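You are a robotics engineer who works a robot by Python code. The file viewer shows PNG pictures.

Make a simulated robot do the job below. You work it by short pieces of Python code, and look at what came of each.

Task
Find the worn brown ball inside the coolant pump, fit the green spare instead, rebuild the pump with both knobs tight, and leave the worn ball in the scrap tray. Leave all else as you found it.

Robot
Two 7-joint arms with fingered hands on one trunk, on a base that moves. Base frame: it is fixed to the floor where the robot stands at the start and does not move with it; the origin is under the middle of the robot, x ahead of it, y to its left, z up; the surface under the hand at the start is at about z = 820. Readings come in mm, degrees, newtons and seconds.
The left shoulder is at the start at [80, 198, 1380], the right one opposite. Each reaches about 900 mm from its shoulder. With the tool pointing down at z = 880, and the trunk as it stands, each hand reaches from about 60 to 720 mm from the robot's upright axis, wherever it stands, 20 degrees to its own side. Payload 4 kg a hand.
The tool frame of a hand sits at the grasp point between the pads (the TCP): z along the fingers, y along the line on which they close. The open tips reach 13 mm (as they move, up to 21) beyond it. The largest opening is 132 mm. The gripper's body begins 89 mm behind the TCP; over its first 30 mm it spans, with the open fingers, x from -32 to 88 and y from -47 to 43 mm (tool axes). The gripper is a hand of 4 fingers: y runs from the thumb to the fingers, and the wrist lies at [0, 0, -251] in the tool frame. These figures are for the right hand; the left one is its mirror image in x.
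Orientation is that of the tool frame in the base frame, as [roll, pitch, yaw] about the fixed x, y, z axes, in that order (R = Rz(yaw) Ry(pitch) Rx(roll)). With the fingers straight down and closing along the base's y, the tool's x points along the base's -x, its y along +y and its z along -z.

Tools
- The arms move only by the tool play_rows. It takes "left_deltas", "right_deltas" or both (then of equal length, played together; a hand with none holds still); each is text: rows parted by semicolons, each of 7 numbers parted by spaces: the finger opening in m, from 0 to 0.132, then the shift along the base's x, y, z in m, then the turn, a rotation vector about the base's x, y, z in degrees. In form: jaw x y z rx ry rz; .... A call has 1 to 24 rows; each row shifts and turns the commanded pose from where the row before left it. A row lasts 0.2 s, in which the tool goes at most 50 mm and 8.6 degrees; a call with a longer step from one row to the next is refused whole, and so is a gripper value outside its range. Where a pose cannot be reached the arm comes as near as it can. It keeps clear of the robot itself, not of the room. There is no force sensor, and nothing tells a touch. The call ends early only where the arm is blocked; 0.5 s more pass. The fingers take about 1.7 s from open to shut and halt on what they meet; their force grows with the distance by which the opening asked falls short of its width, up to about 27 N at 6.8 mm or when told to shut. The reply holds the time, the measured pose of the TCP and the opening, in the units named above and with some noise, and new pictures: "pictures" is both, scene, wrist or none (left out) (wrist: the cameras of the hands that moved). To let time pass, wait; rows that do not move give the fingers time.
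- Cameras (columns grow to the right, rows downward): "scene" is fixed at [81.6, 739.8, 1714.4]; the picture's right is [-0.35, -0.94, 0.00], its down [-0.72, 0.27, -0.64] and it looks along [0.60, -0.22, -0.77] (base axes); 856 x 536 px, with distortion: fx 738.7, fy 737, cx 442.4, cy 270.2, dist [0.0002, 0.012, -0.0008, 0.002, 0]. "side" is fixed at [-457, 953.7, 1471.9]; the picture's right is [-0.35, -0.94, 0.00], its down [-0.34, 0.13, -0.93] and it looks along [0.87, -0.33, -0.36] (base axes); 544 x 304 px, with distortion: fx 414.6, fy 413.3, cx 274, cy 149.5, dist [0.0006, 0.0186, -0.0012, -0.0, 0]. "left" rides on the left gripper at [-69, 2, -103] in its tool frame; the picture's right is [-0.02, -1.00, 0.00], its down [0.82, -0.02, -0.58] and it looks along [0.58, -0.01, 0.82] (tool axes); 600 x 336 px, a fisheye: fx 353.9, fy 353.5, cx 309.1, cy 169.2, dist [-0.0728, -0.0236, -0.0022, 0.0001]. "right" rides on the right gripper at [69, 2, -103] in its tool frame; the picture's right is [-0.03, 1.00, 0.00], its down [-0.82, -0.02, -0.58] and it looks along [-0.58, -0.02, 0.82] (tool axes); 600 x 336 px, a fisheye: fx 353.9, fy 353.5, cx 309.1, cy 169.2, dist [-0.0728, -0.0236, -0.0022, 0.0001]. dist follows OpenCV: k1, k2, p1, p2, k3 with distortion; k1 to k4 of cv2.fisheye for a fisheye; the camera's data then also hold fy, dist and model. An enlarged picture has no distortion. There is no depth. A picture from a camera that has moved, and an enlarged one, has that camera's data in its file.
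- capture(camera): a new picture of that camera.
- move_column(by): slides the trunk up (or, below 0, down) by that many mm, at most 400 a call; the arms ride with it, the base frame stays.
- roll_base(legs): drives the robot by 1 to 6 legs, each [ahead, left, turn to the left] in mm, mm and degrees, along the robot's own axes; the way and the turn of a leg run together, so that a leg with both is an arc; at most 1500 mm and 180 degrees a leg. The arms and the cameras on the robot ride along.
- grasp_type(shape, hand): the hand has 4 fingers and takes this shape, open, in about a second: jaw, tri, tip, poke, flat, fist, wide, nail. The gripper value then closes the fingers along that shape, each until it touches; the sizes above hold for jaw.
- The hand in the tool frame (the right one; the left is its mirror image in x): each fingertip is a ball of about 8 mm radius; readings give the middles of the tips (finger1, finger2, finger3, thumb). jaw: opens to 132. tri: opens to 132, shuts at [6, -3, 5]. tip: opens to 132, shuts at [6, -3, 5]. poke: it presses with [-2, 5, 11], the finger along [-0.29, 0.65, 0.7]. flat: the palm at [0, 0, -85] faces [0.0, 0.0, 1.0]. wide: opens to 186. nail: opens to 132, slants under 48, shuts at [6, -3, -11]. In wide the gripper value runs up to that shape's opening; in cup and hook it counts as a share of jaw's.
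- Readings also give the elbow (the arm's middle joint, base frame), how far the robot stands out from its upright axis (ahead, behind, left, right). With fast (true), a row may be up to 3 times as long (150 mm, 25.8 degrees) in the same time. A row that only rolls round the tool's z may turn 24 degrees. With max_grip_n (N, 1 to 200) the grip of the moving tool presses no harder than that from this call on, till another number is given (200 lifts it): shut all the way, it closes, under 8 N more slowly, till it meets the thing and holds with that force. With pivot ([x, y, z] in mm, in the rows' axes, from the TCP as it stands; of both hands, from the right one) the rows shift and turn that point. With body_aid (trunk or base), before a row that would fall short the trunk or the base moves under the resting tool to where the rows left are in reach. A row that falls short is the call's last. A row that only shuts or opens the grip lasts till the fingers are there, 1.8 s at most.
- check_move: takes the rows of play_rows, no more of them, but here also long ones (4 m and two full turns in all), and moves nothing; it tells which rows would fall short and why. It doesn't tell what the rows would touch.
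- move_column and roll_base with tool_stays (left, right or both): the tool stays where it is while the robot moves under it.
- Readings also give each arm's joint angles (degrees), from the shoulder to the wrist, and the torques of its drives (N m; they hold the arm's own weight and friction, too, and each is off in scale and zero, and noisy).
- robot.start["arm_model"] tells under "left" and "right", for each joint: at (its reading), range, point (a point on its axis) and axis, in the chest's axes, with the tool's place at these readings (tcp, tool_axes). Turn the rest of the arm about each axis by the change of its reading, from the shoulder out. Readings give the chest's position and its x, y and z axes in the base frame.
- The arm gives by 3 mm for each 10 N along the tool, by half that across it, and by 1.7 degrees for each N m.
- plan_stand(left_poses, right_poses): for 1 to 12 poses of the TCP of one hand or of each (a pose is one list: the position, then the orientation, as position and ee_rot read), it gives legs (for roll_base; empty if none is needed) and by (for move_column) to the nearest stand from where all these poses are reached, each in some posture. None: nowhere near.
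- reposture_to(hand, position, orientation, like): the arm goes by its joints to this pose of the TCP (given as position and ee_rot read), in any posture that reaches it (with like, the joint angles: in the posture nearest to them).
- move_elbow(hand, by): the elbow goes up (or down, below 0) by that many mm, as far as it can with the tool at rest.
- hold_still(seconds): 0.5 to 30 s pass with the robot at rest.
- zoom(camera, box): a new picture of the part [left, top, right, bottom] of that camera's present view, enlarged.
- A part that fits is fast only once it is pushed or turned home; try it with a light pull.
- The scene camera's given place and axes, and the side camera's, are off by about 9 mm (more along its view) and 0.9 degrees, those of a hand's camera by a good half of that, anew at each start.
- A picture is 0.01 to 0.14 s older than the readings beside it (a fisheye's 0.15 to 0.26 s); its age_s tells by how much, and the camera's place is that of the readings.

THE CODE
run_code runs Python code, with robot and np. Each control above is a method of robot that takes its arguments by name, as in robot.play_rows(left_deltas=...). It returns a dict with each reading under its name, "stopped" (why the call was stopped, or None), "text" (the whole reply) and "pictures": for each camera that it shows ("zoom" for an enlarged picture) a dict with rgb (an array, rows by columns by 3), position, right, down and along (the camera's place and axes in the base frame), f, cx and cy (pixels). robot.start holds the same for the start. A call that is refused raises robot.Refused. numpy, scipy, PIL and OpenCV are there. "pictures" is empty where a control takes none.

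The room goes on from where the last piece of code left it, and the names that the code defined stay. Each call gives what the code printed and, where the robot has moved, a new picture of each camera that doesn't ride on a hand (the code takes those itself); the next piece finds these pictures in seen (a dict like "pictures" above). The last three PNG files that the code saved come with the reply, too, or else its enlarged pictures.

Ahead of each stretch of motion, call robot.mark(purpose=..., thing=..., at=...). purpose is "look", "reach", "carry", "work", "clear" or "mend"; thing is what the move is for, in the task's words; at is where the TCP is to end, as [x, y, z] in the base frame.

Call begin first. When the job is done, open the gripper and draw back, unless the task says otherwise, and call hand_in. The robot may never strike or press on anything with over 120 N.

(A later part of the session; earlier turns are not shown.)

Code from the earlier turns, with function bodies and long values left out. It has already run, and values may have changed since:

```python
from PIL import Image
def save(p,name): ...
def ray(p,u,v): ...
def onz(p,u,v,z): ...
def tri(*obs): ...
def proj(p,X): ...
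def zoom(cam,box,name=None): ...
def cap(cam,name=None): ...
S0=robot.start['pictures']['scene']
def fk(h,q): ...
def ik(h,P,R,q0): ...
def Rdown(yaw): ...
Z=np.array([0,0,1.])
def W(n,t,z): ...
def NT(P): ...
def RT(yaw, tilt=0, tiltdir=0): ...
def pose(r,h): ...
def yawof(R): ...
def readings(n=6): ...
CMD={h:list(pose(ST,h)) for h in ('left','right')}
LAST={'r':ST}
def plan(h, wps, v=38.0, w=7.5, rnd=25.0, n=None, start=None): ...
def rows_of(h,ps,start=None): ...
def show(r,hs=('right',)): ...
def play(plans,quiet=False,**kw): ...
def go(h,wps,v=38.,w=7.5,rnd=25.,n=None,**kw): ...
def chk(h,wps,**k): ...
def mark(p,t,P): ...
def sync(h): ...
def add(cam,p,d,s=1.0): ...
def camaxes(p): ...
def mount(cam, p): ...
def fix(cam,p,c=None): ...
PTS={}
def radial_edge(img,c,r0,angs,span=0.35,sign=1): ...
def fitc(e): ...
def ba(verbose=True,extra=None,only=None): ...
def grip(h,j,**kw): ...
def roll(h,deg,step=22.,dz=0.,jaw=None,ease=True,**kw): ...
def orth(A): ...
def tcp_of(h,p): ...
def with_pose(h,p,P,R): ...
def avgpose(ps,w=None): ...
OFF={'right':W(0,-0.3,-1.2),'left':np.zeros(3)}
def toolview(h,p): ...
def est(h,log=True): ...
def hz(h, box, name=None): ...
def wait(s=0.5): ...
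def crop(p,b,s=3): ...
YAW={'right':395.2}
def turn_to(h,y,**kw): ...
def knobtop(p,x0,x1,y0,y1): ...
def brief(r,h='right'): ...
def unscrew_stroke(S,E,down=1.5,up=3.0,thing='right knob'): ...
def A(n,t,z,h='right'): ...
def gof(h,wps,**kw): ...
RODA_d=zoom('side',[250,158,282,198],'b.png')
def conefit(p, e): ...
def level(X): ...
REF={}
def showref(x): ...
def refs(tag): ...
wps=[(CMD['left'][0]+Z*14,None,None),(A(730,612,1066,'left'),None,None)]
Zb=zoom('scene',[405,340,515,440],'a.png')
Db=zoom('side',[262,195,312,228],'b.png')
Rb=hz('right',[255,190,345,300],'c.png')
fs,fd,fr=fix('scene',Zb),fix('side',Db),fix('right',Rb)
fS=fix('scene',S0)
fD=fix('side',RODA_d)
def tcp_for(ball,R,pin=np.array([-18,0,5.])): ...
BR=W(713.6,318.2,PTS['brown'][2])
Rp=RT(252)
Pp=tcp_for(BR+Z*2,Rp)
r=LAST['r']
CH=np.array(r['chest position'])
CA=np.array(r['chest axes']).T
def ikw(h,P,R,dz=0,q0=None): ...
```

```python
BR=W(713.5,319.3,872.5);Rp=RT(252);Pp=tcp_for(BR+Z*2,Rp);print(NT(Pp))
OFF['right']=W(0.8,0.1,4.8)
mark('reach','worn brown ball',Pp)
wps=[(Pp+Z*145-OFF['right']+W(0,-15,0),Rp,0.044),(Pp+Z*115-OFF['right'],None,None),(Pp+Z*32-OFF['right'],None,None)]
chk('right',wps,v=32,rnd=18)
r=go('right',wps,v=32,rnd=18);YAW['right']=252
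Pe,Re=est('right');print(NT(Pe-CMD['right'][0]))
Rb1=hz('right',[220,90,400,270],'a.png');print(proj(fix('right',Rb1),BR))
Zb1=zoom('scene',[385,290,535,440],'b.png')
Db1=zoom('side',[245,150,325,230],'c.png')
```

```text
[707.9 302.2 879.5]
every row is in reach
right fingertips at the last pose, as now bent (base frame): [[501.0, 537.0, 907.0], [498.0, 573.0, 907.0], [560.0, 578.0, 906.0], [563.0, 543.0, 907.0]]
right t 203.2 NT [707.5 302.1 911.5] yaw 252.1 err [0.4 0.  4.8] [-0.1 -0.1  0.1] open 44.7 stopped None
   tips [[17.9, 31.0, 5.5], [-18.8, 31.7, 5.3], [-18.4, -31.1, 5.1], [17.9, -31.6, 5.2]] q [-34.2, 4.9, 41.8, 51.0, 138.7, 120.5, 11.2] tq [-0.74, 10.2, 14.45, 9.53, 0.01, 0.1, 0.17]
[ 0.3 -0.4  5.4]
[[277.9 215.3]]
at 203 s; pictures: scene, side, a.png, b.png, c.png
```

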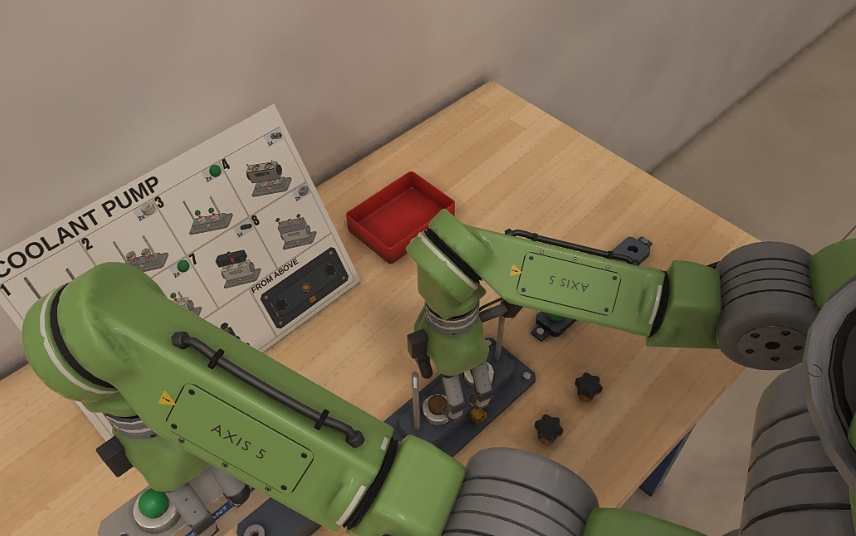

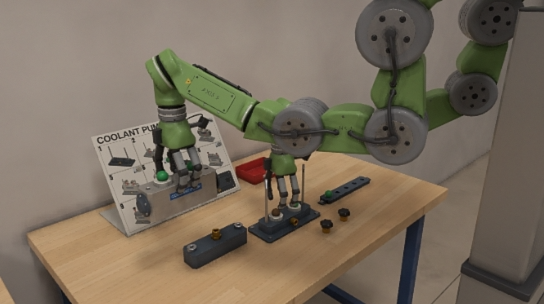

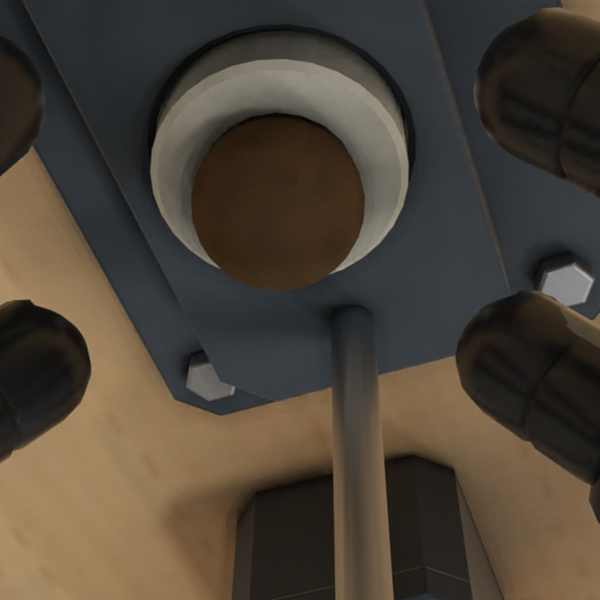

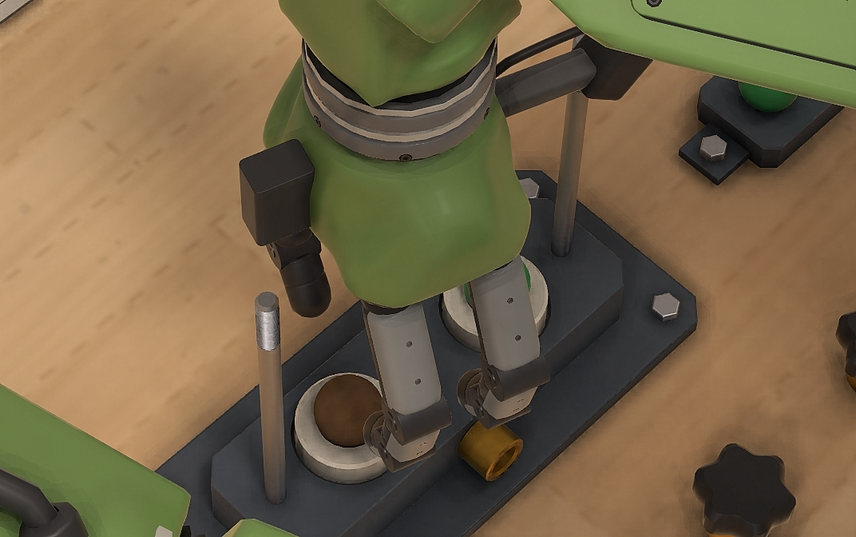

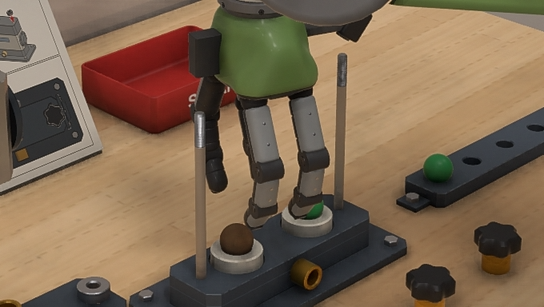

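```python
fs,fd=fix('scene',Zb1),fix('side',Db1)
def tl(X): return Re.T@(X-Pe)
for nm,a,b in [('blk bottom',(259,245),(203,78)),('blk top',(256,188),(203,37)),('blk bottom far',(243,221),(191,73)),('rodA',(266,298),(199,113))]:
    X,e=tri((fs,*a),(fd,*b));print(nm,NT(X),'tool',tl(X),e)
e=radial_edge(Rb1['rgb'],(278,202),87,np.arange(0,360,8),span=0.15,sign=0);x,sd=conefit(Rb1,e);print(x,sd,Rb1['f'])
o,d=ray(fix('right',toolview('right',Rb1)),x[0],x[1]);
for D in (12.7,12.8): print(o+d*D/np.sin(x[2]/Rb1['f']))
print('tool pred',tl(BR))
X,e=tri((fix('right',Rb1),x[0],x[1]),(fix('scene',Zb),309.5,347),(fix('side',Db),168,163));print(NT(X),e,tl(X))
Zt1=zoom('scene',[405,345,455,395],'a.png')
print(proj(fix('scene',Zt1),Pe+Re@np.array([-18,-30.5,5])),8*Zt1['f']/np.linalg.norm(Pe-Zt1['position']))
```

```text
blk bottom [ 716.3  353.1 1015.7] tool [ -51.5    7.1 -103.6] [2.2, 2.2]
blk top [ 716.9  352.5 1046.8] tool [ -51.     6.3 -134.8] [2.4, 2.4]
blk bottom far [ 727.9  351.7 1015.4] tool [ -53.7   -4.4 -103.4] [0.6, 0.6]
rodA [714.1 356.2 990. ] tool [-53.8  10.2 -77.9] [0.1, 0.1]
[277.8 202.2  87.6] 2.0805357765590884 1107.1
[-13.7  -0.   35.4]
[-14.4  -0.1  36.5]
tool pred [-18.7  -0.3  39.6]
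[713.6 318.6 871.3] [0.9, 0.5, 0.8] [-18.   -0.7  40.8]
[[404.4 294.1]] 67.42005478063754
at 203 s; pictures: a.png
```

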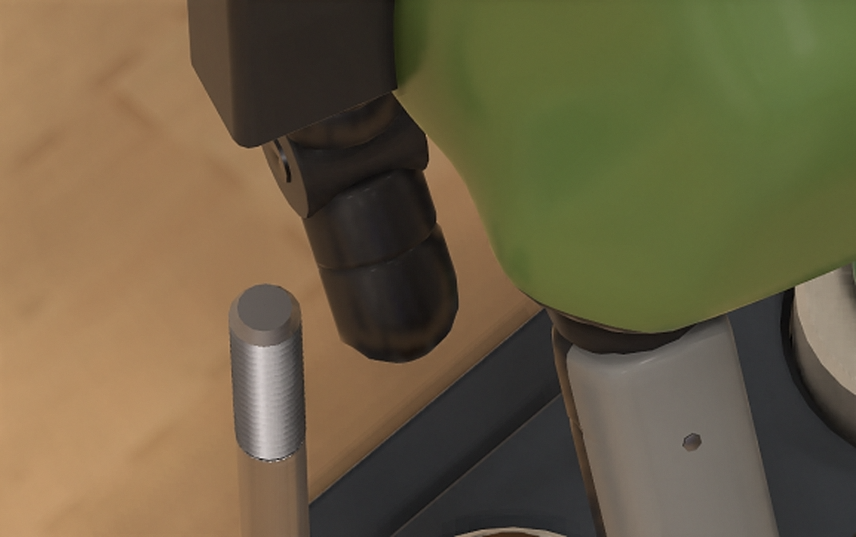

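```python
Rp=RT(238);Pp=tcp_for(BR+Z*2+W(0,-1.3,0),Rp);print(NT(Pp))
OFF['right']=W(0.4,-0.2,5.1)
r=go('right',[(Pp+Z*14-OFF['right'],Rp,0.042),(Pp-OFF['right'],None,0.040)],v=10,rnd=6);YAW['right']=238
Pe,Re=est('right');print(NT(Pe-CMD['right'][0]))
Rb2=hz('right',[220,110,400,290],'a.png');print(proj(fix('right',Rb2),BR),proj(fix('right',toolview('right',Rb2)),[-18,0,7]))
Zb2=zoom('scene',[395,330,495,430],'b.png')
Db2=zoom('side',[252,170,312,230],'c.png')
```

```text
[704.  302.7 879.5]
right t 204.9 NT [705.1 303.8 878.3] yaw 238.2 err [1.5 0.9 3.9] [-0.2  0.   0.2] open 40.1 stopped None
   tips [[18.1, 28.6, 5.3], [-18.7, 28.9, 4.8], [-18.9, -28.5, 4.7], [17.6, -28.0, 4.9]] q [-34.5, 7.2, 34.9, 51.3, 142.1, 114.5, 28.7] tq [-0.83, 10.82, 13.52, 8.89, 0.14, -0.06, 0.27]
[ 1.4 -0.1  4.4]
[[284.8 286.3]] [[273.8 279.9]]
at 205 s; pictures: scene, side, a.png, b.png, c.png
```

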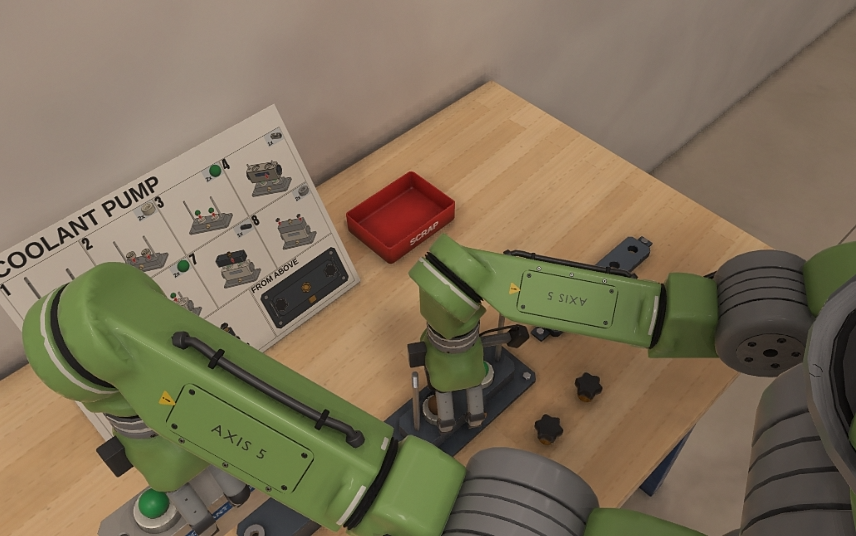

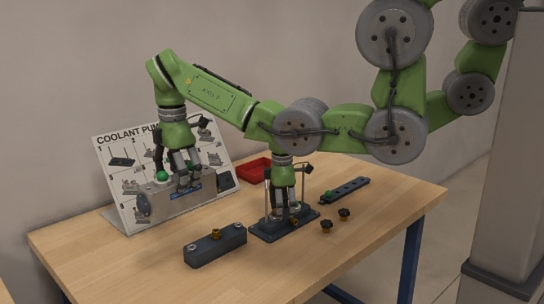

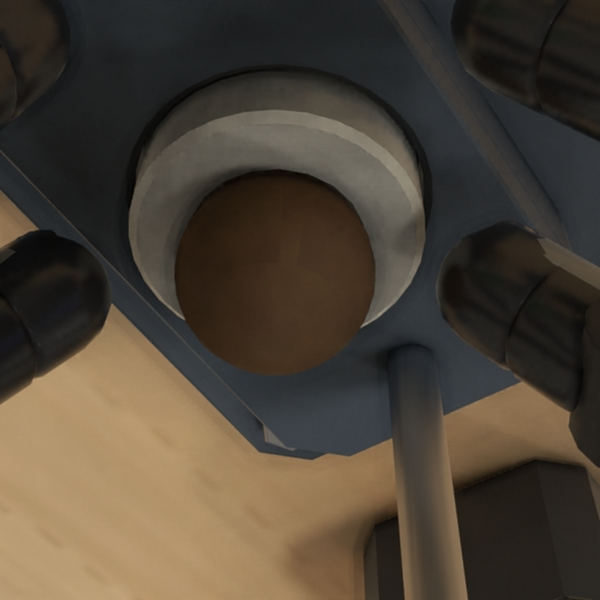

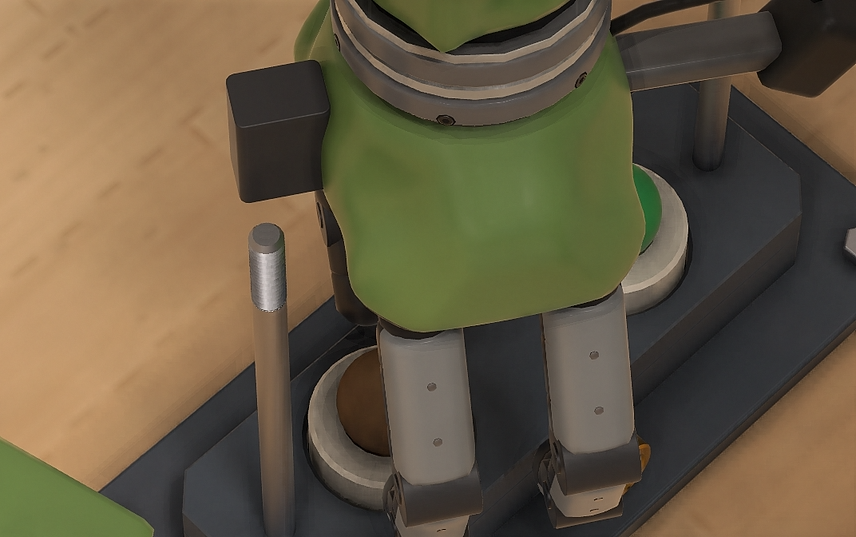

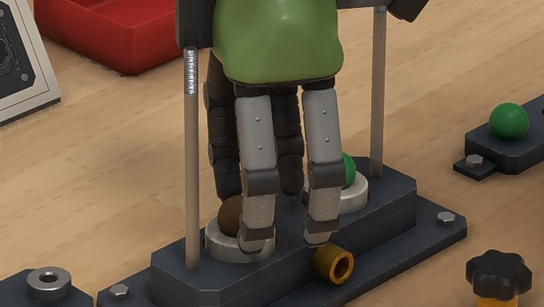

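```python
BALLP=(CMD['right'][0].copy(),CMD['right'][1].copy())
r=grip('right',0.0,max_grip_n=6)
a=hz('right',[220,110,400,290])
mark('carry','worn brown ball',W(990,95,850))
r=go('right',[(CMD['right'][0]+Z*14,None,None)],v=7)
b=hz('right',[220,110,400,290])
Image.fromarray(np.hstack([a['rgb'],b['rgb']])).save('a.png')
Db3=zoom('side',[252,170,312,230],'c.png')
```

```text
right t 207.0 NT [705.3 303.8 878.3] yaw 238.3 err [1.7 0.9 3.9] [-0.2  0.   0.3] open 5.8 stopped None
   tips [[17.9, 6.4, 4.9], [-18.4, 18.5, 5.7], [-18.9, -19.1, 4.8], [18.5, -5.3, 4.9]] q [-34.5, 7.2, 34.9, 51.3, 142.1, 114.5, 28.6] tq [-0.75, 10.87, 13.84, 8.39, 0.0, 0.07, 0.23]
right t 208.1 NT [704.7 303.1 893.3] yaw 238.3 err [1.1 0.2 4.9] [-0.2  0.   0.3] open 5.8 stopped None
   tips [[17.9, 6.4, 4.9], [-18.4, 18.5, 5.7], [-18.9, -19.1, 4.8], [18.5, -5.3, 4.9]] q [-34.5, 6.3, 37.2, 52.1, 140.4, 117.6, 26.9] tq [-0.59, 10.7, 14.16, 9.26, 0.01, 0.09, 0.17]
at 208 s; pictures: scene, side, a.png, c.png
```

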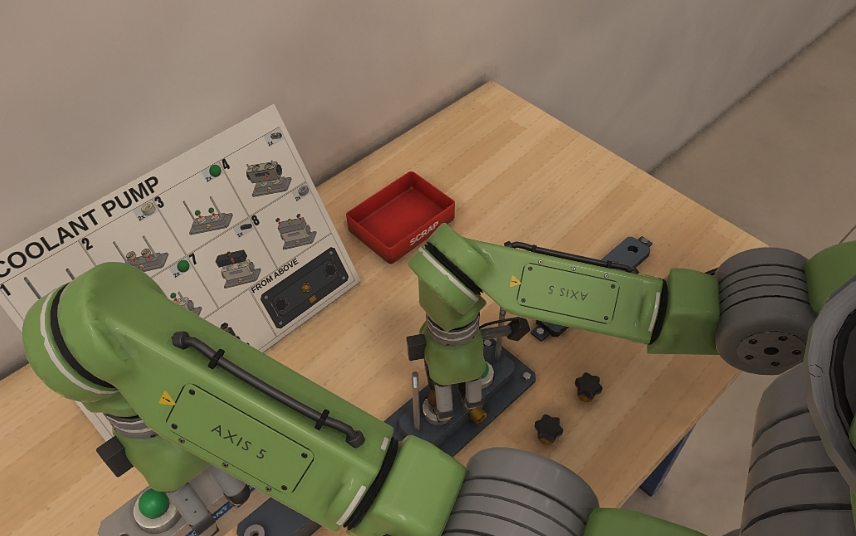

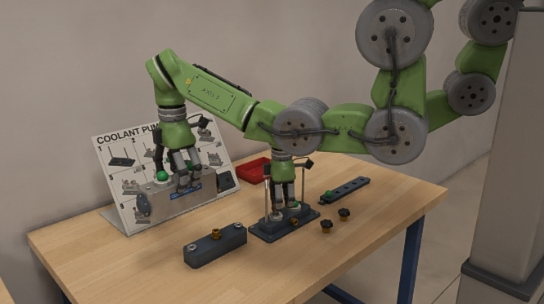

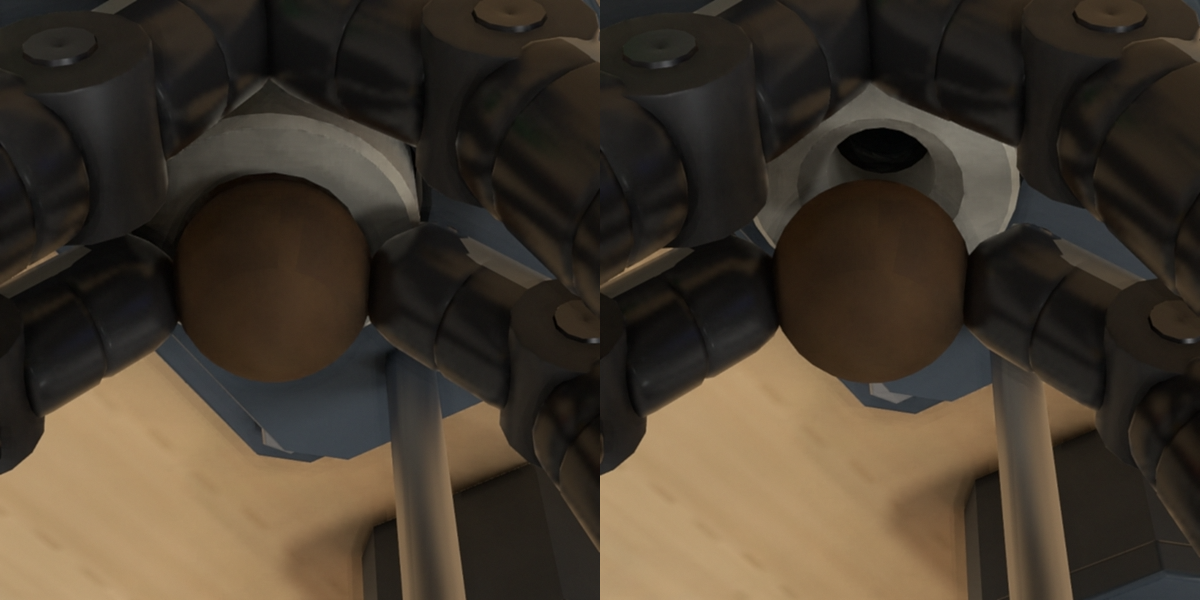

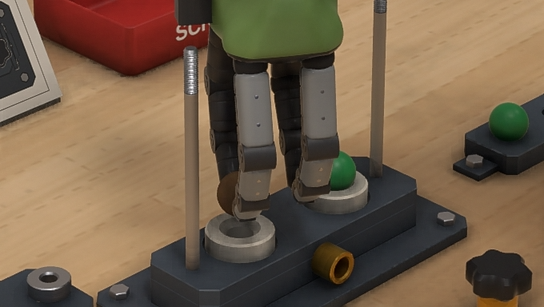

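```python
Rt=RT(350,28,5);PIN=np.array([-18,0,6.5])
Pt=tcp_for(W(997,95,839),Rt,PIN);print(NT(Pt))
wps=[(A(704,296,960),None,None),(A(708,290,1015),None,None),(A(840,205,1010),RT(292,12,5),None),(Pt+Z*108-OFF['right'],Rt,None)]
chk('right',wps,v=34,rnd=30)
```

```text
[1009.7   91.4  852.9]
every row is in reach
right fingertips at the last pose, as now bent (base frame): [[911.0, 481.0, 963.0], [882.0, 464.0, 946.0], [873.0, 500.0, 950.0], [908.0, 493.0, 965.0]]
at 208 s; pictures: scene, side
```

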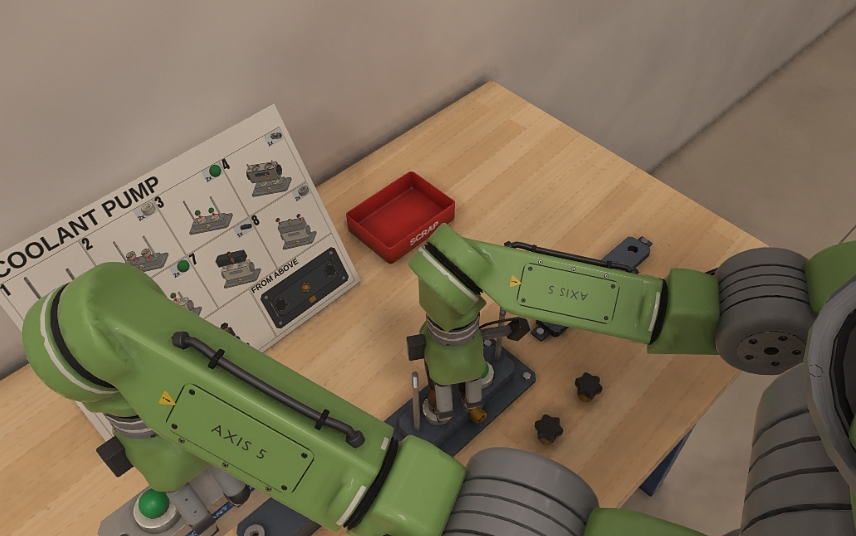

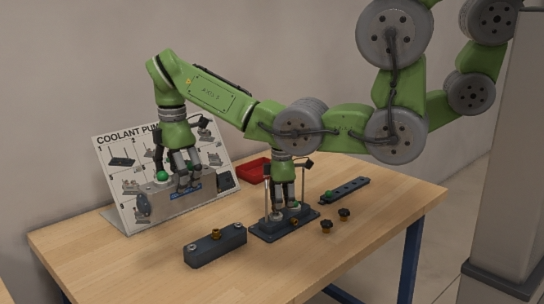

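```python
Rt=RT(360,28,0)
Pt=tcp_for(W(1002,103,839),Rt,PIN);print(NT(Pt))
wps=[(A(704,296,960),None,None),(A(708,290,1015),None,None),(A(840,205,1010),RT(295,12,0),None),(Pt+Z*110-OFF['right'],Rt,None)]
chk('right',wps,v=34,rnd=30)
mark('carry','worn brown ball',Pt)
r=go('right',wps,v=34,rnd=30);YAW['right']=360
print(r['chest position'],r['left_position'],r['trunk travel left (down, up)'])
Rt1=hz('right',[140,0,476,336],'a.png')
Zt1=zoom('scene',[325,110,485,275],'b.png')
Dt1=zoom('side',[120,130,290,270],'c.png')
```

```text
[1014.8  103.   853.2]
every row is in reach
right fingertips at the last pose, as now bent (base frame): [[911.0, 497.0, 967.0], [886.0, 475.0, 950.0], [872.0, 509.0, 950.0], [907.0, 508.0, 967.0]]
right t 214.0 NT [1015.   103.7  963.4] yaw 0.0 err [0.5 0.5 5.3] [0.1 0.  0. ] open 5.7 stopped None
   tips [[17.9, 6.4, 4.9], [-18.4, 18.5, 5.7], [-18.9, -19.1, 4.8], [18.5, -5.3, 4.9]] q [-6.4, 42.3, 19.9, 22.5, 158.1, 66.6, -100.3] tq [-0.62, 16.8, 14.88, 9.3, 0.02, -0.52, 0.29]
[130.7, 311.8, 1422.2] [425.6, 851.8, 1066.8] [-833.0, 7.0]
at 214 s; pictures: scene, side, a.png, b.png, c.png
```

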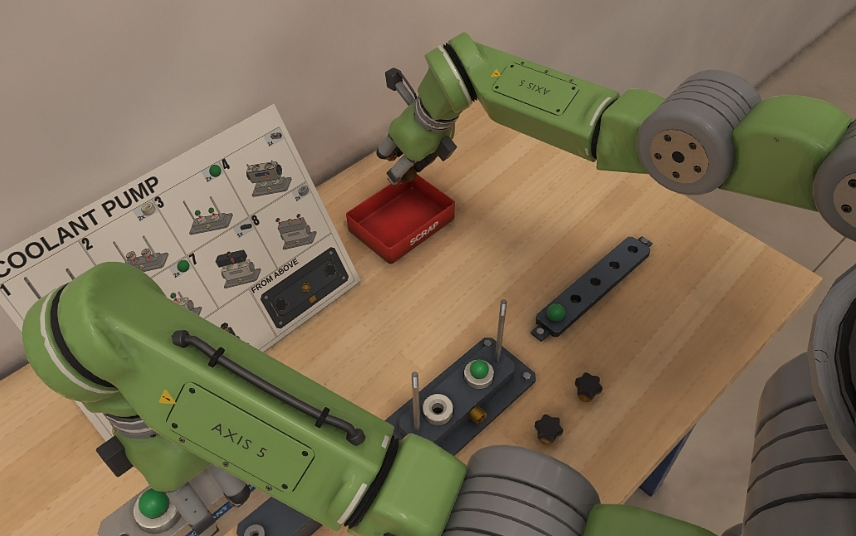

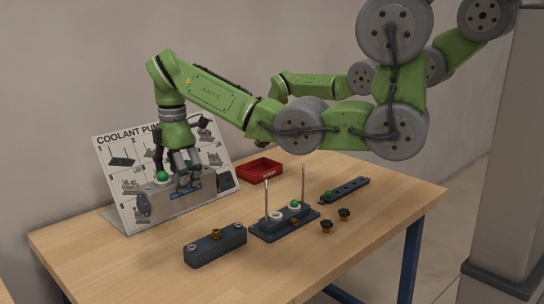

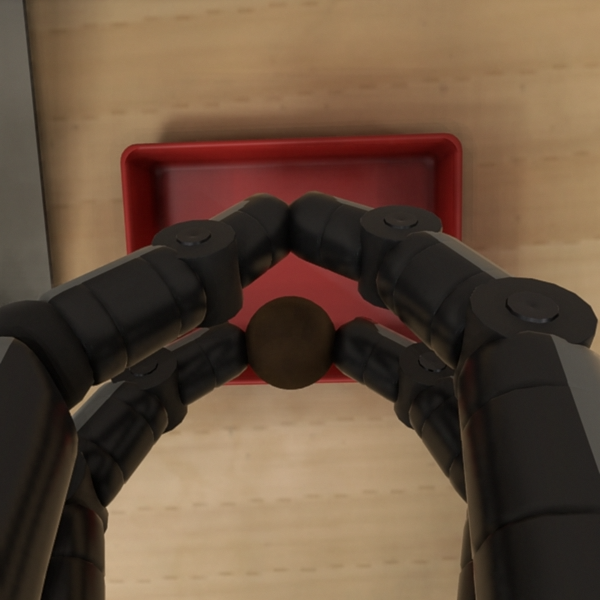

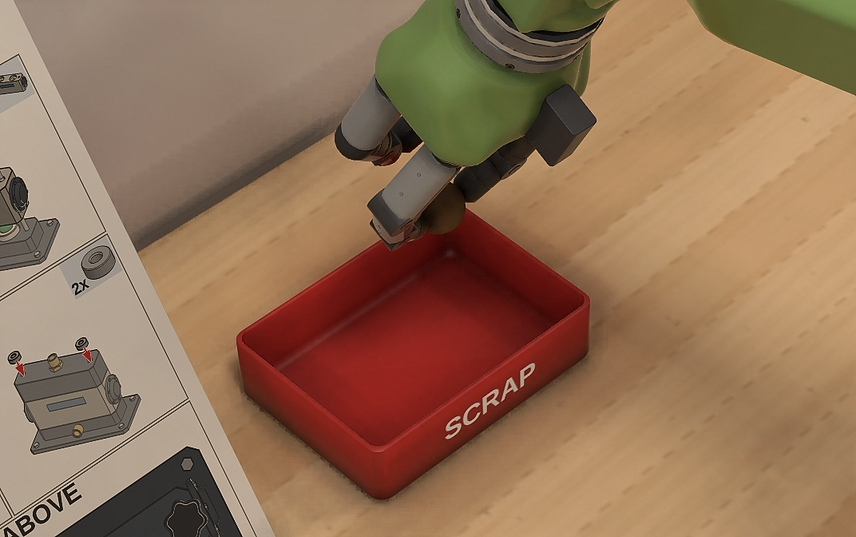

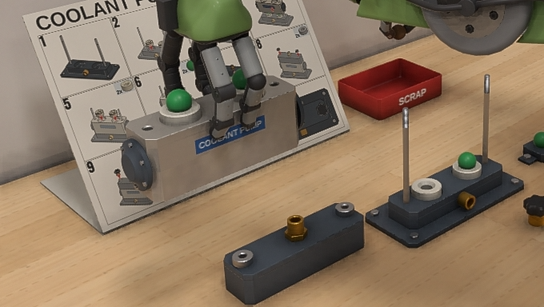

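```python
fr=fix('right',Rt1);fs=fix('scene',Zt1)
print([NT(onz(fr,u,v,864)) for u,v in [(124,146),(460,134),(235,384),(350,382)]])
print(NT(tri((fr,126,149),(fs,240,338))[0]),NT(onz(fs,379,497,822)),NT(onz(fs,379,449,864)))
r=robot.move_column(by=-100);LAST['r']=r
for h in CMD: CMD[h][0]=CMD[h][0]-Z*100
r=wait();show(r,('left','right'));print(r['chest position'])
Rt2=hz('right',[140,0,476,336],'a.png')
Zt2=zoom('scene',[325,110,485,275],'b.png')
Dt2=zoom('side',[120,130,290,270],'c.png')
```

```text
[array([1072.5,  178.8,  864. ]), array([1074. ,   34.8,  864. ]), array([966.1, 134.5, 864. ]), array([966.4,  82.2, 864. ])]
[1071.6  178.9  861.5] [971.9 177.1 822. ] [966.4 179.1 864. ]
left t 216.3 NT [729.6 612.9 967.2] yaw 90.0 err [-1.6  1.5  2.4] [-0.1 -0.  -0.2] open 49.6 stopped None
   tips [[-17.8, 33.3, 4.9], [18.1, 32.1, 4.4], [18.1, -32.9, 4.4], [-17.9, -33.2, 4.8]] q [23.8, -7.0, 78.2, 40.8, 58.7, -145.9, 34.5] tq [0.13, 17.87, 17.88, 9.04, -0.04, -0.04, -0.06]
right t 216.3 NT [1014.8  104.5  863.8] yaw 0.0 err [0.4 1.3 5.7] [ 0.  0. -0.] open 5.7 stopped None
   tips [[17.9, 6.4, 4.9], [-18.4, 18.5, 5.7], [-18.9, -19.1, 4.8], [18.5, -5.3, 4.9]] q [-6.4, 43.6, 17.9, 22.4, 158.4, 65.6, -99.9] tq [-0.94, 15.95, 15.83, 9.81, 0.0, -0.34, 0.19]
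[130.5, 311.7, 1327.2]
at 216 s; pictures: scene, side, a.png, b.png, c.png
```

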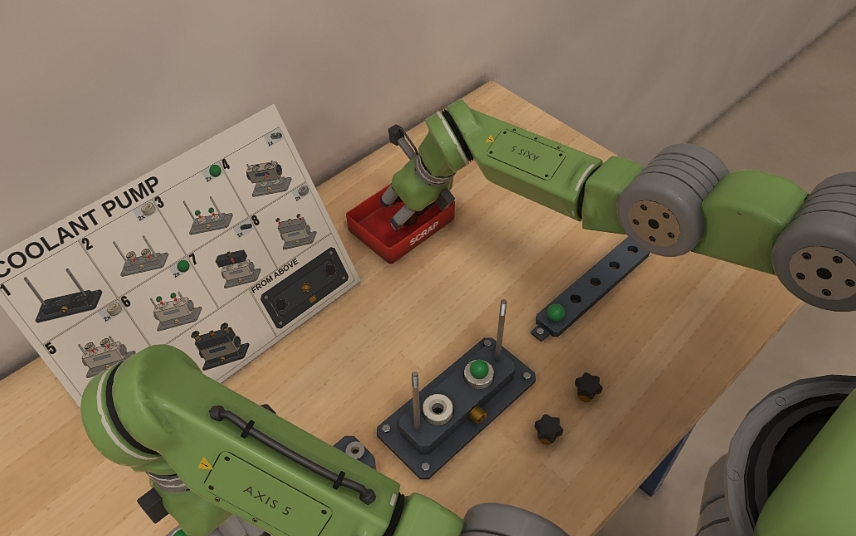

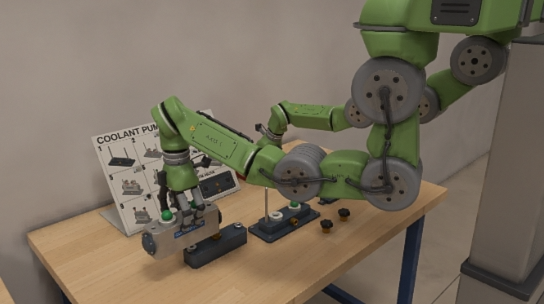

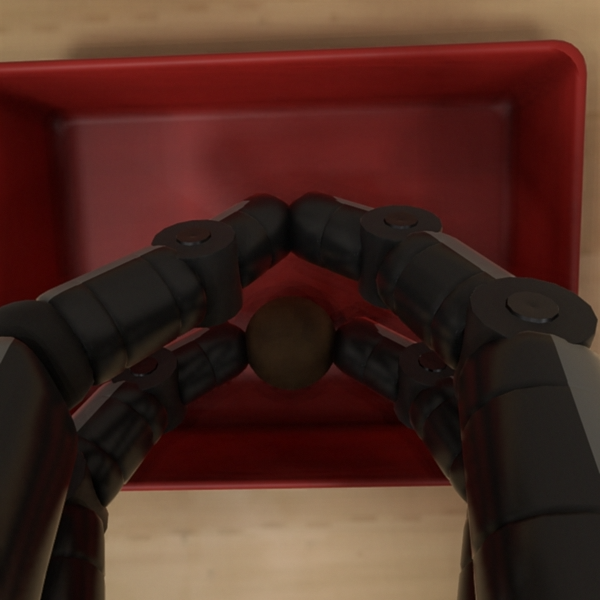

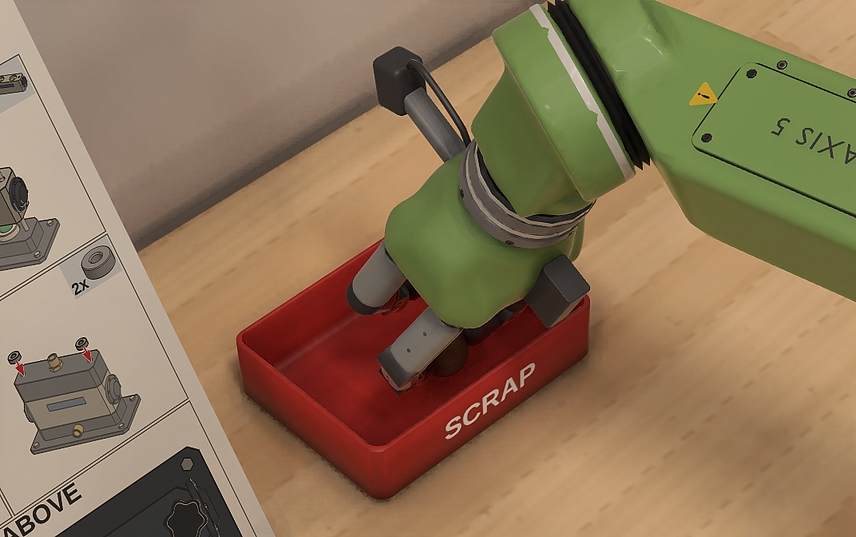

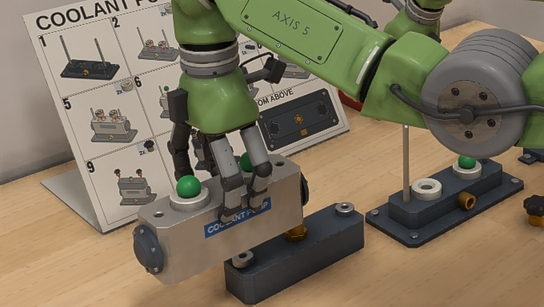

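```python
wps=[(CMD['right'][0]-Z*10.5,None,None)]
chk('right',wps,n=3)
r=go('right',wps,n=3)
if not r['stopped']:
    mark('clear','worn brown ball',CMD['right'][0]+Z*100)
    r=grip('right',0.036,quiet=True);brief(r)
    Rt3=hz('right',[140,0,476,336],'a.png')
    r=robot.move_column(by=100);LAST['r']=r
    for h in CMD: CMD[h][0]=CMD[h][0]+Z*100
    show(r,('left','right'));print(r['chest position'])
Zt3=zoom('scene',[325,110,485,275],'b.png')
Lh2=hz('left',[130,0,466,336]);Image.fromarray(np.hstack([REF['body3']['l']['rgb'],Lh2['rgb']])).save('c.png')
```

```text
every row is in reach
right fingertips at the last pose, as now bent (base frame): [[911.0, 498.0, 857.0], [886.0, 475.0, 840.0], [872.0, 509.0, 840.0], [906.0, 509.0, 857.0]]
right t 217.1 NT [1014.5  103.7  852.4] yaw 0.0 err [0.1 0.5 4.8] [0.  0.1 0. ] open 5.7 stopped None
   tips [[17.9, 6.4, 4.9], [-18.4, 18.5, 5.7], [-18.9, -19.1, 4.8], [18.5, -5.3, 4.9]] q [-6.4, 45.1, 15.2, 21.6, 159.1, 63.2, -99.0] tq [-0.62, 16.23, 15.97, 9.63, 0.06, -0.5, 0.24]
  t 218.1 [1014.5  103.7  852.6] cmd [1014.4  103.2  847.6] yaw 0.0 tips y [25.5, 25.6, -26.3, -25.9] tq [-0.36, 16.7, 15.08, 9.26, 0.03, -0.45, 0.29] chest z 1327.2 
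left t 219.8 NT [ 730.3  613.8 1066.3] yaw 90.0 err [-0.9  2.4  1.5] [-0.2 -0.1 -0.2] open 49.6 stopped None
   tips [[-17.8, 33.3, 4.9], [18.1, 32.1, 4.4], [18.1, -32.9, 4.4], [-17.9, -33.2, 4.8]] q [23.8, -6.9, 79.3, 39.6, 58.7, -145.9, 34.5] tq [0.04, 18.86, 17.94, 8.62, 0.04, -0.08, -0.01]
right t 219.8 NT [1015.9  104.2  952.5] yaw 0.0 err [1.4 1.  4.9] [0.1 0.  0. ] open 36.2 stopped None
   tips [[18.1, 25.5, 4.8], [-18.4, 25.6, 4.4], [-17.4, -26.3, 5.2], [17.9, -25.9, 5.7]] q [-6.4, 44.2, 17.6, 20.4, 159.0, 63.6, -99.1] tq [-0.9, 15.84, 15.09, 9.28, -0.02, -0.34, 0.17]
[130.3, 311.0, 1422.7]
at 220 s; pictures: scene, side, a.png, b.png, c.png
```

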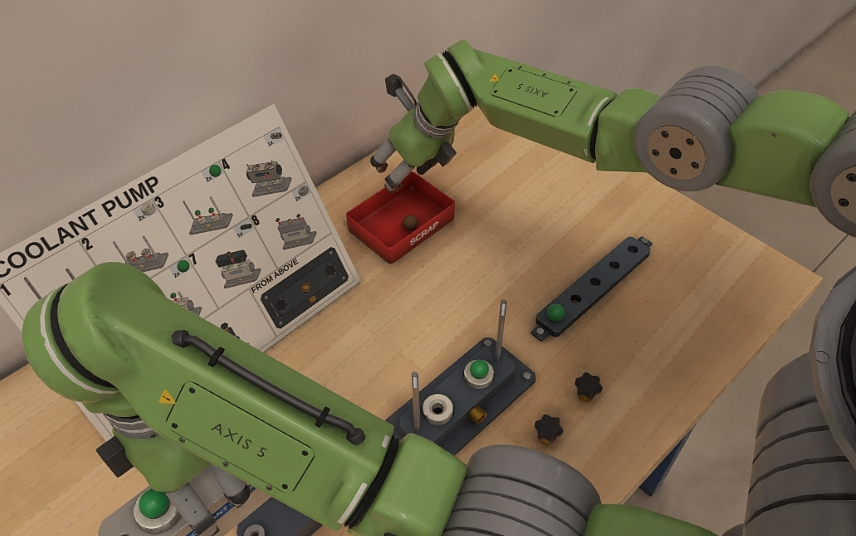

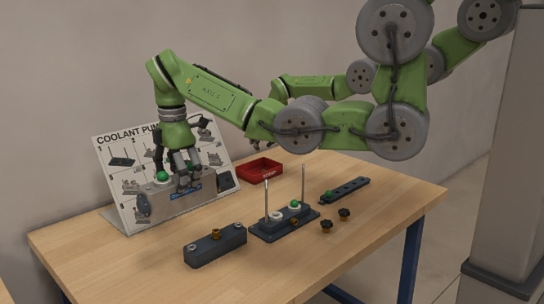

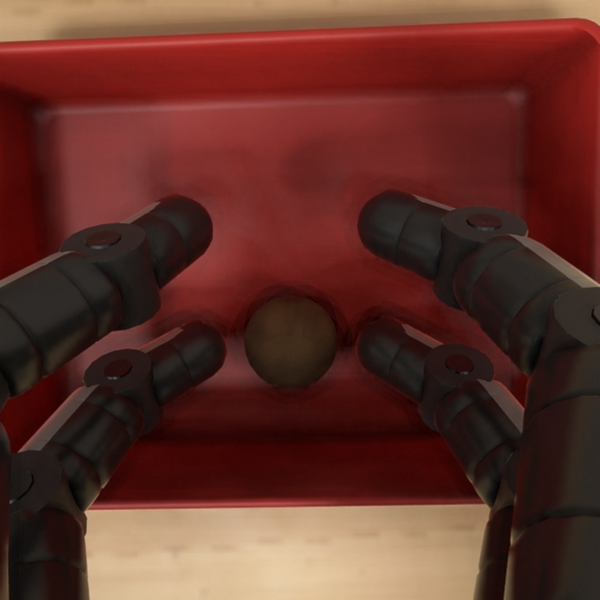

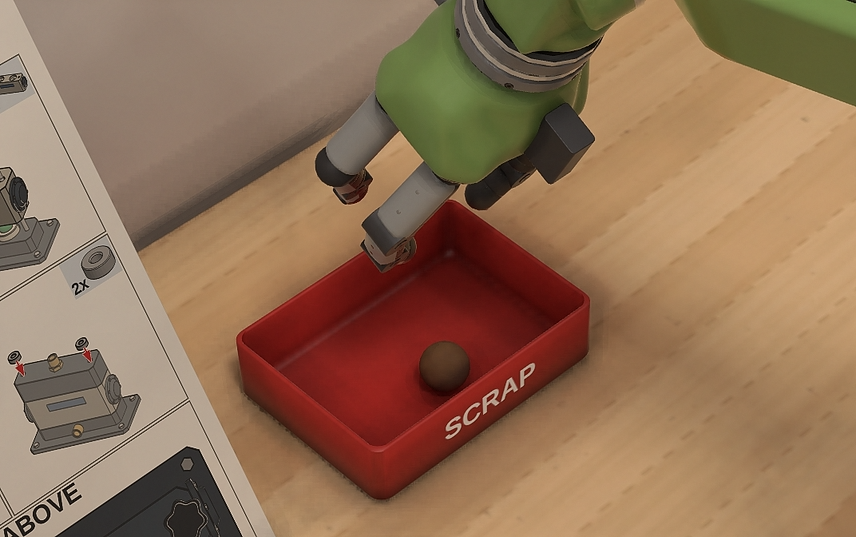

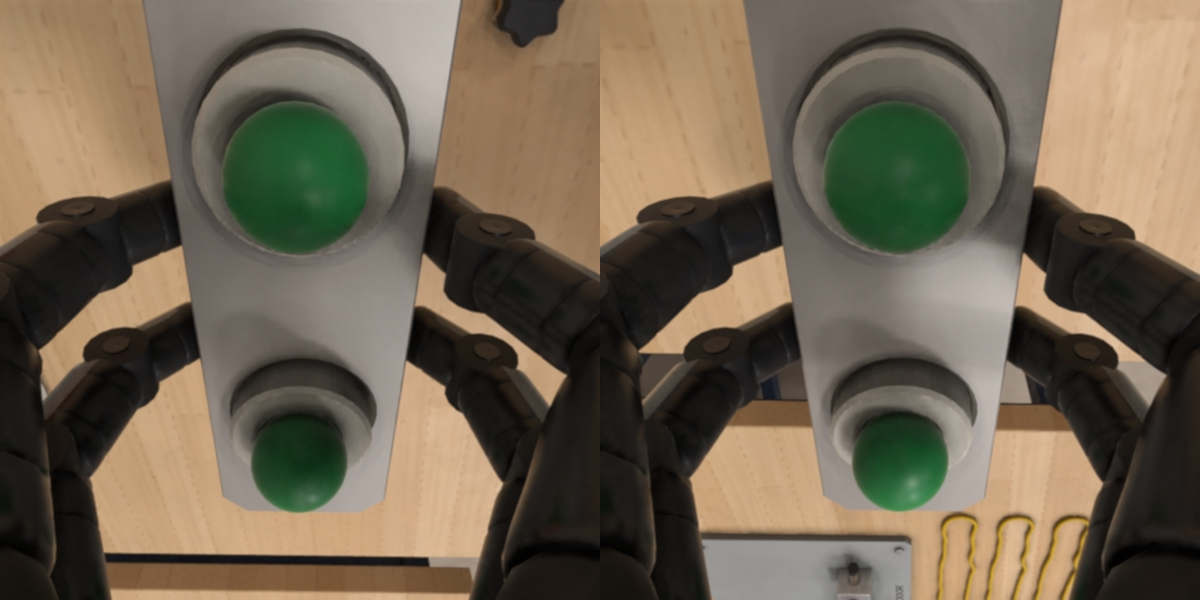

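```python
GB=PTS['ball'].copy();Rp=RT(238);Pg=tcp_for(GB+Z*1.5,Rp);print(NT(Pg))
OFF['right']=W(0.8,0.3,4.9)
mark('reach','green spare ball',Pg)
wps=[(A(850,80,950),RT(295,12,0),0.042),(Pg+Z*60-OFF['right'],RT(243),None),(Pg+Z*22-OFF['right'],Rp,None)]
chk('right',wps,v=36,rnd=30)
r=go('right',wps,v=36,rnd=30);YAW['right']=238
Pe,Re=est('right');print(NT(Pe-CMD['right'][0]))
Rg1=hz('right',[220,90,400,270],'a.png');print(proj(fix('right',Rg1),GB),proj(fix('right',toolview('right',Rg1)),[-18,0,6.5+22]))
Zg1=zoom('scene',[510,260,610,350],'b.png')
```

```text
[704.6  60.6 851.5]
every row is in reach
right fingertips at the last pose, as now bent (base frame): [[595.0, 321.0, 869.0], [601.0, 356.0, 868.0], [652.0, 348.0, 868.0], [647.0, 313.0, 869.0]]
right t 224.9 NT [705.8  59.3 872.9] yaw 238.0 err [ 2.  -1.   4.3] [-0.4  0.2 -0. ] open 41.1 stopped None
   tips [[17.7, 29.4, 4.4], [-18.6, 28.6, 4.5], [-18.1, -29.5, 4.5], [18.3, -27.5, 4.9]] q [-3.3, -15.1, 48.7, 60.4, 141.5, 115.4, -2.8] tq [-0.26, 6.47, 12.93, 8.81, 0.08, 0.0, 0.24]
[ 1.4 -0.9  5. ]
[[286.1 258.6]] [[277.8 253.4]]
at 225 s; pictures: scene, side, a.png, b.png
```

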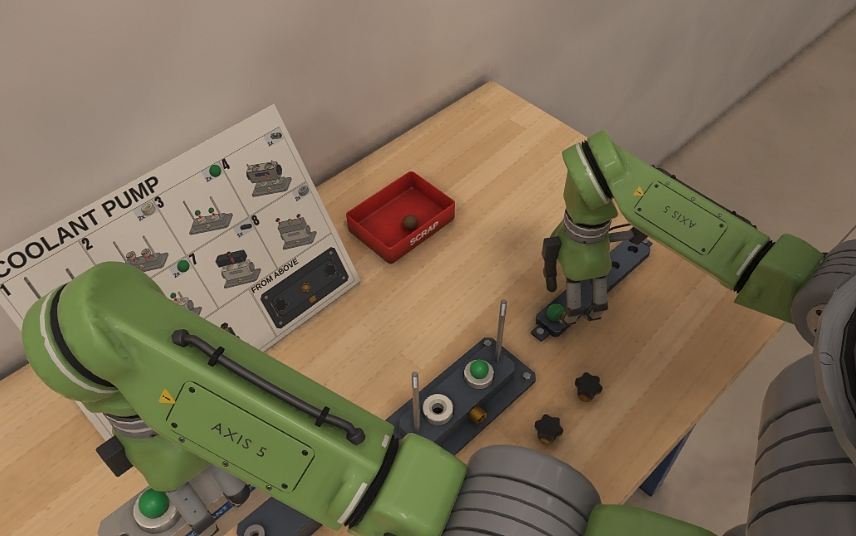

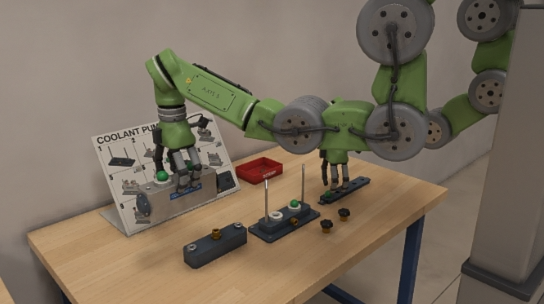

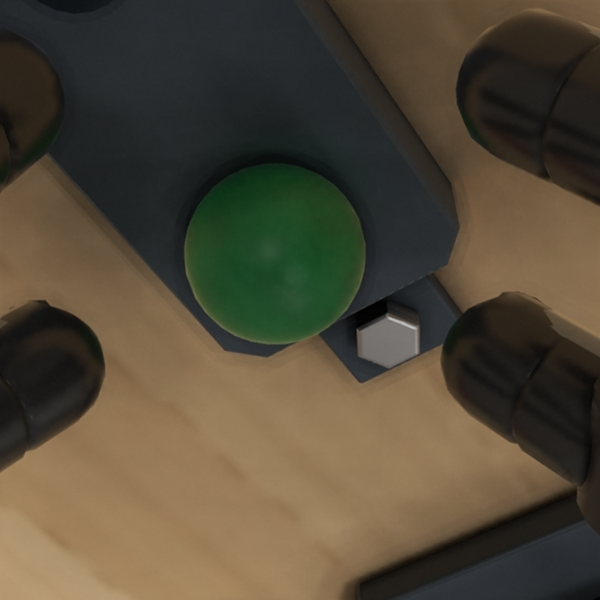

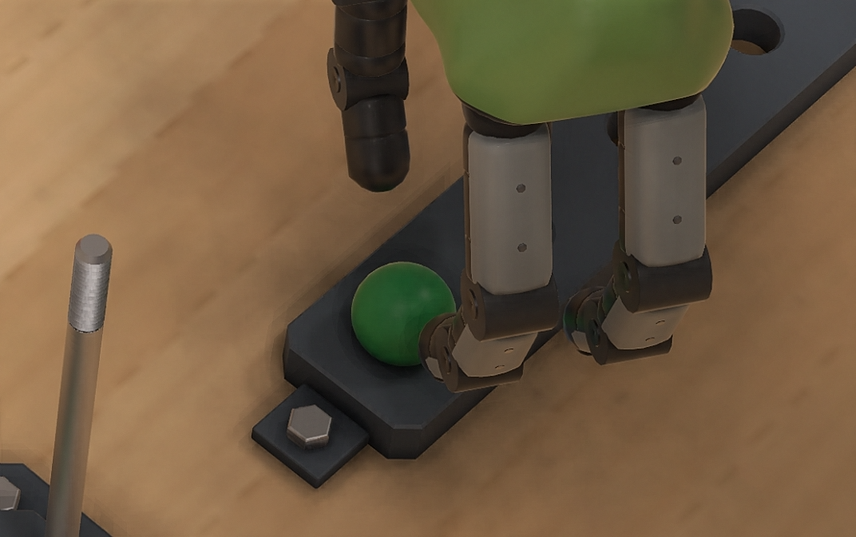

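```python
r=go('right',[(CMD['right'][0]-Z*22,None,0.040)],v=11,quiet=True);brief(r)
a=hz('right',[220,110,400,290])
r=grip('right',0.0,max_grip_n=6,quiet=True);brief(r)
mark('carry','green spare ball',BALLP[0]+OFF['right'])
r=go('right',[(CMD['right'][0]+Z*20,None,None)],v=9,quiet=True);brief(r)
b=hz('right',[220,110,400,290])
Image.fromarray(np.hstack([a['rgb'],b['rgb']])).save('a.png')
```

```text
t 225.9 [705.5  60.1 851.7] cmd [703.8  60.3 846.6] yaw 238.0 tips y [28.1, 28.5, -27.9, -27.5] tq [-1.16, 6.89, 12.63, 8.83, 0.09, -0.06, 0.21] chest z 1425.5 
  t 228.0 [705.3  60.2 851.3] cmd [703.8  60.3 846.6] yaw 238.1 tips y [7.2, 18.6, -17.5, -4.4] tq [-0.75, 7.38, 13.12, 9.09, 0.04, -0.01, 0.21] chest z 1425.5 
  t 229.3 [705.6  61.2 872.2] cmd [703.8  60.3 866.6] yaw 238.1 tips y [7.2, 18.6, -17.5, -4.4] tq [-1.02, 6.95, 12.93, 8.85, 0.01, 0.11, 0.24] chest z 1425.5
at 229 s; pictures: scene, side, a.png
```

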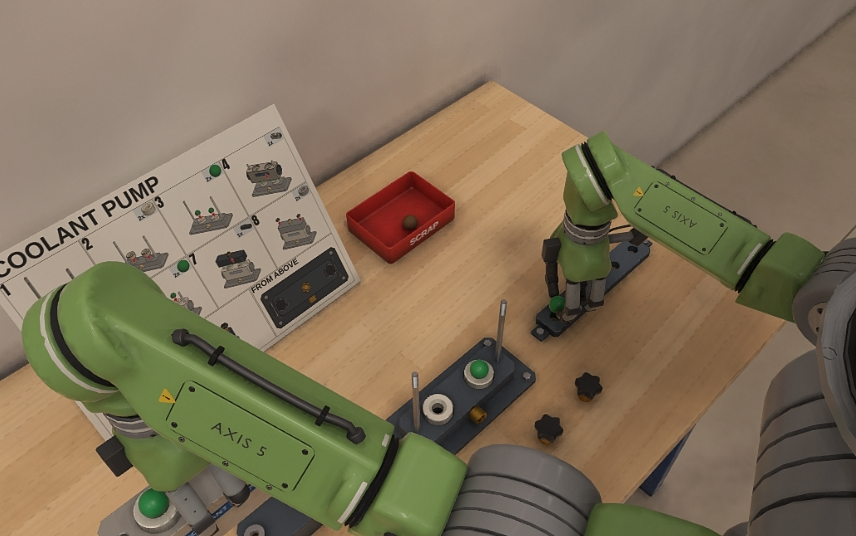

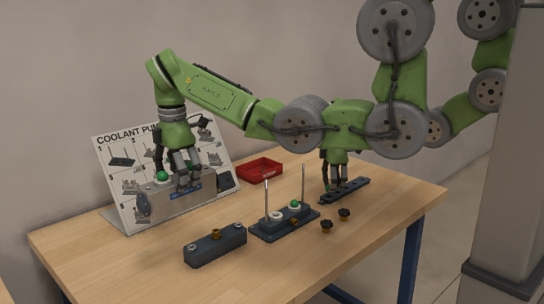

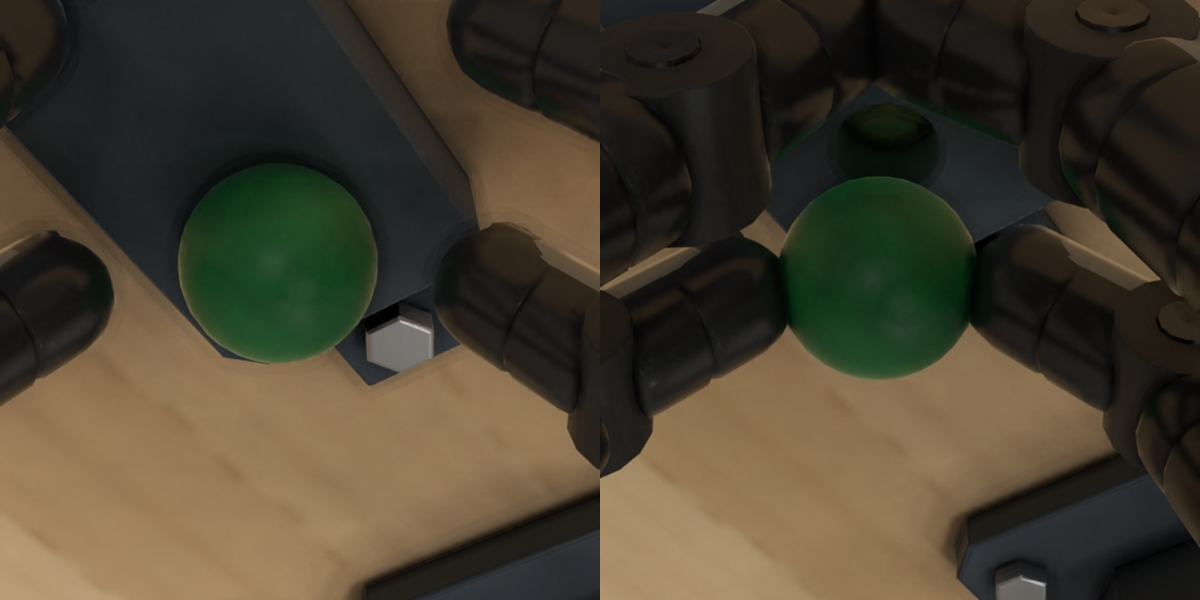

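```python
B0=BALLP[0]
wps=[(A(704,75,960),None,None),(A(704,130,1022),None,None),(B0+W(0,-10,148),None,None),(B0+W(0,-4,90),None,None),(B0+Z*14,BALLP[1],None)]
chk('right',wps,v=32,rnd=25)
r=go('right',wps,v=32,rnd=25)
b=hz('right',[220,110,400,290],'a.png')
Db3=zoom('side',[252,170,312,230],'c.png')
Zb2=zoom('scene',[395,330,495,430],'b.png')
```

```text
every row is in reach
right fingertips at the last pose, as now bent (base frame): [[517.0, 540.0, 889.0], [511.0, 578.0, 888.0], [548.0, 572.0, 888.0], [528.0, 539.0, 889.0]]
right t 233.1 NT [703.6 303.3 893.5] yaw 238.1 err [0.  0.4 5.1] [-0.4  0.2  0.1] open 5.8 stopped None
   tips [[18.0, 7.2, 4.3], [-18.2, 18.6, 5.0], [-18.2, -17.5, 5.2], [18.4, -4.4, 4.7]] q [-34.5, 8.2, 32.7, 54.0, 140.8, 116.9, 27.5] tq [-0.54, 10.22, 13.8, 9.08, 0.16, -0.05, 0.23]
at 233 s; pictures: scene, side, a.png, c.png, b.png
```

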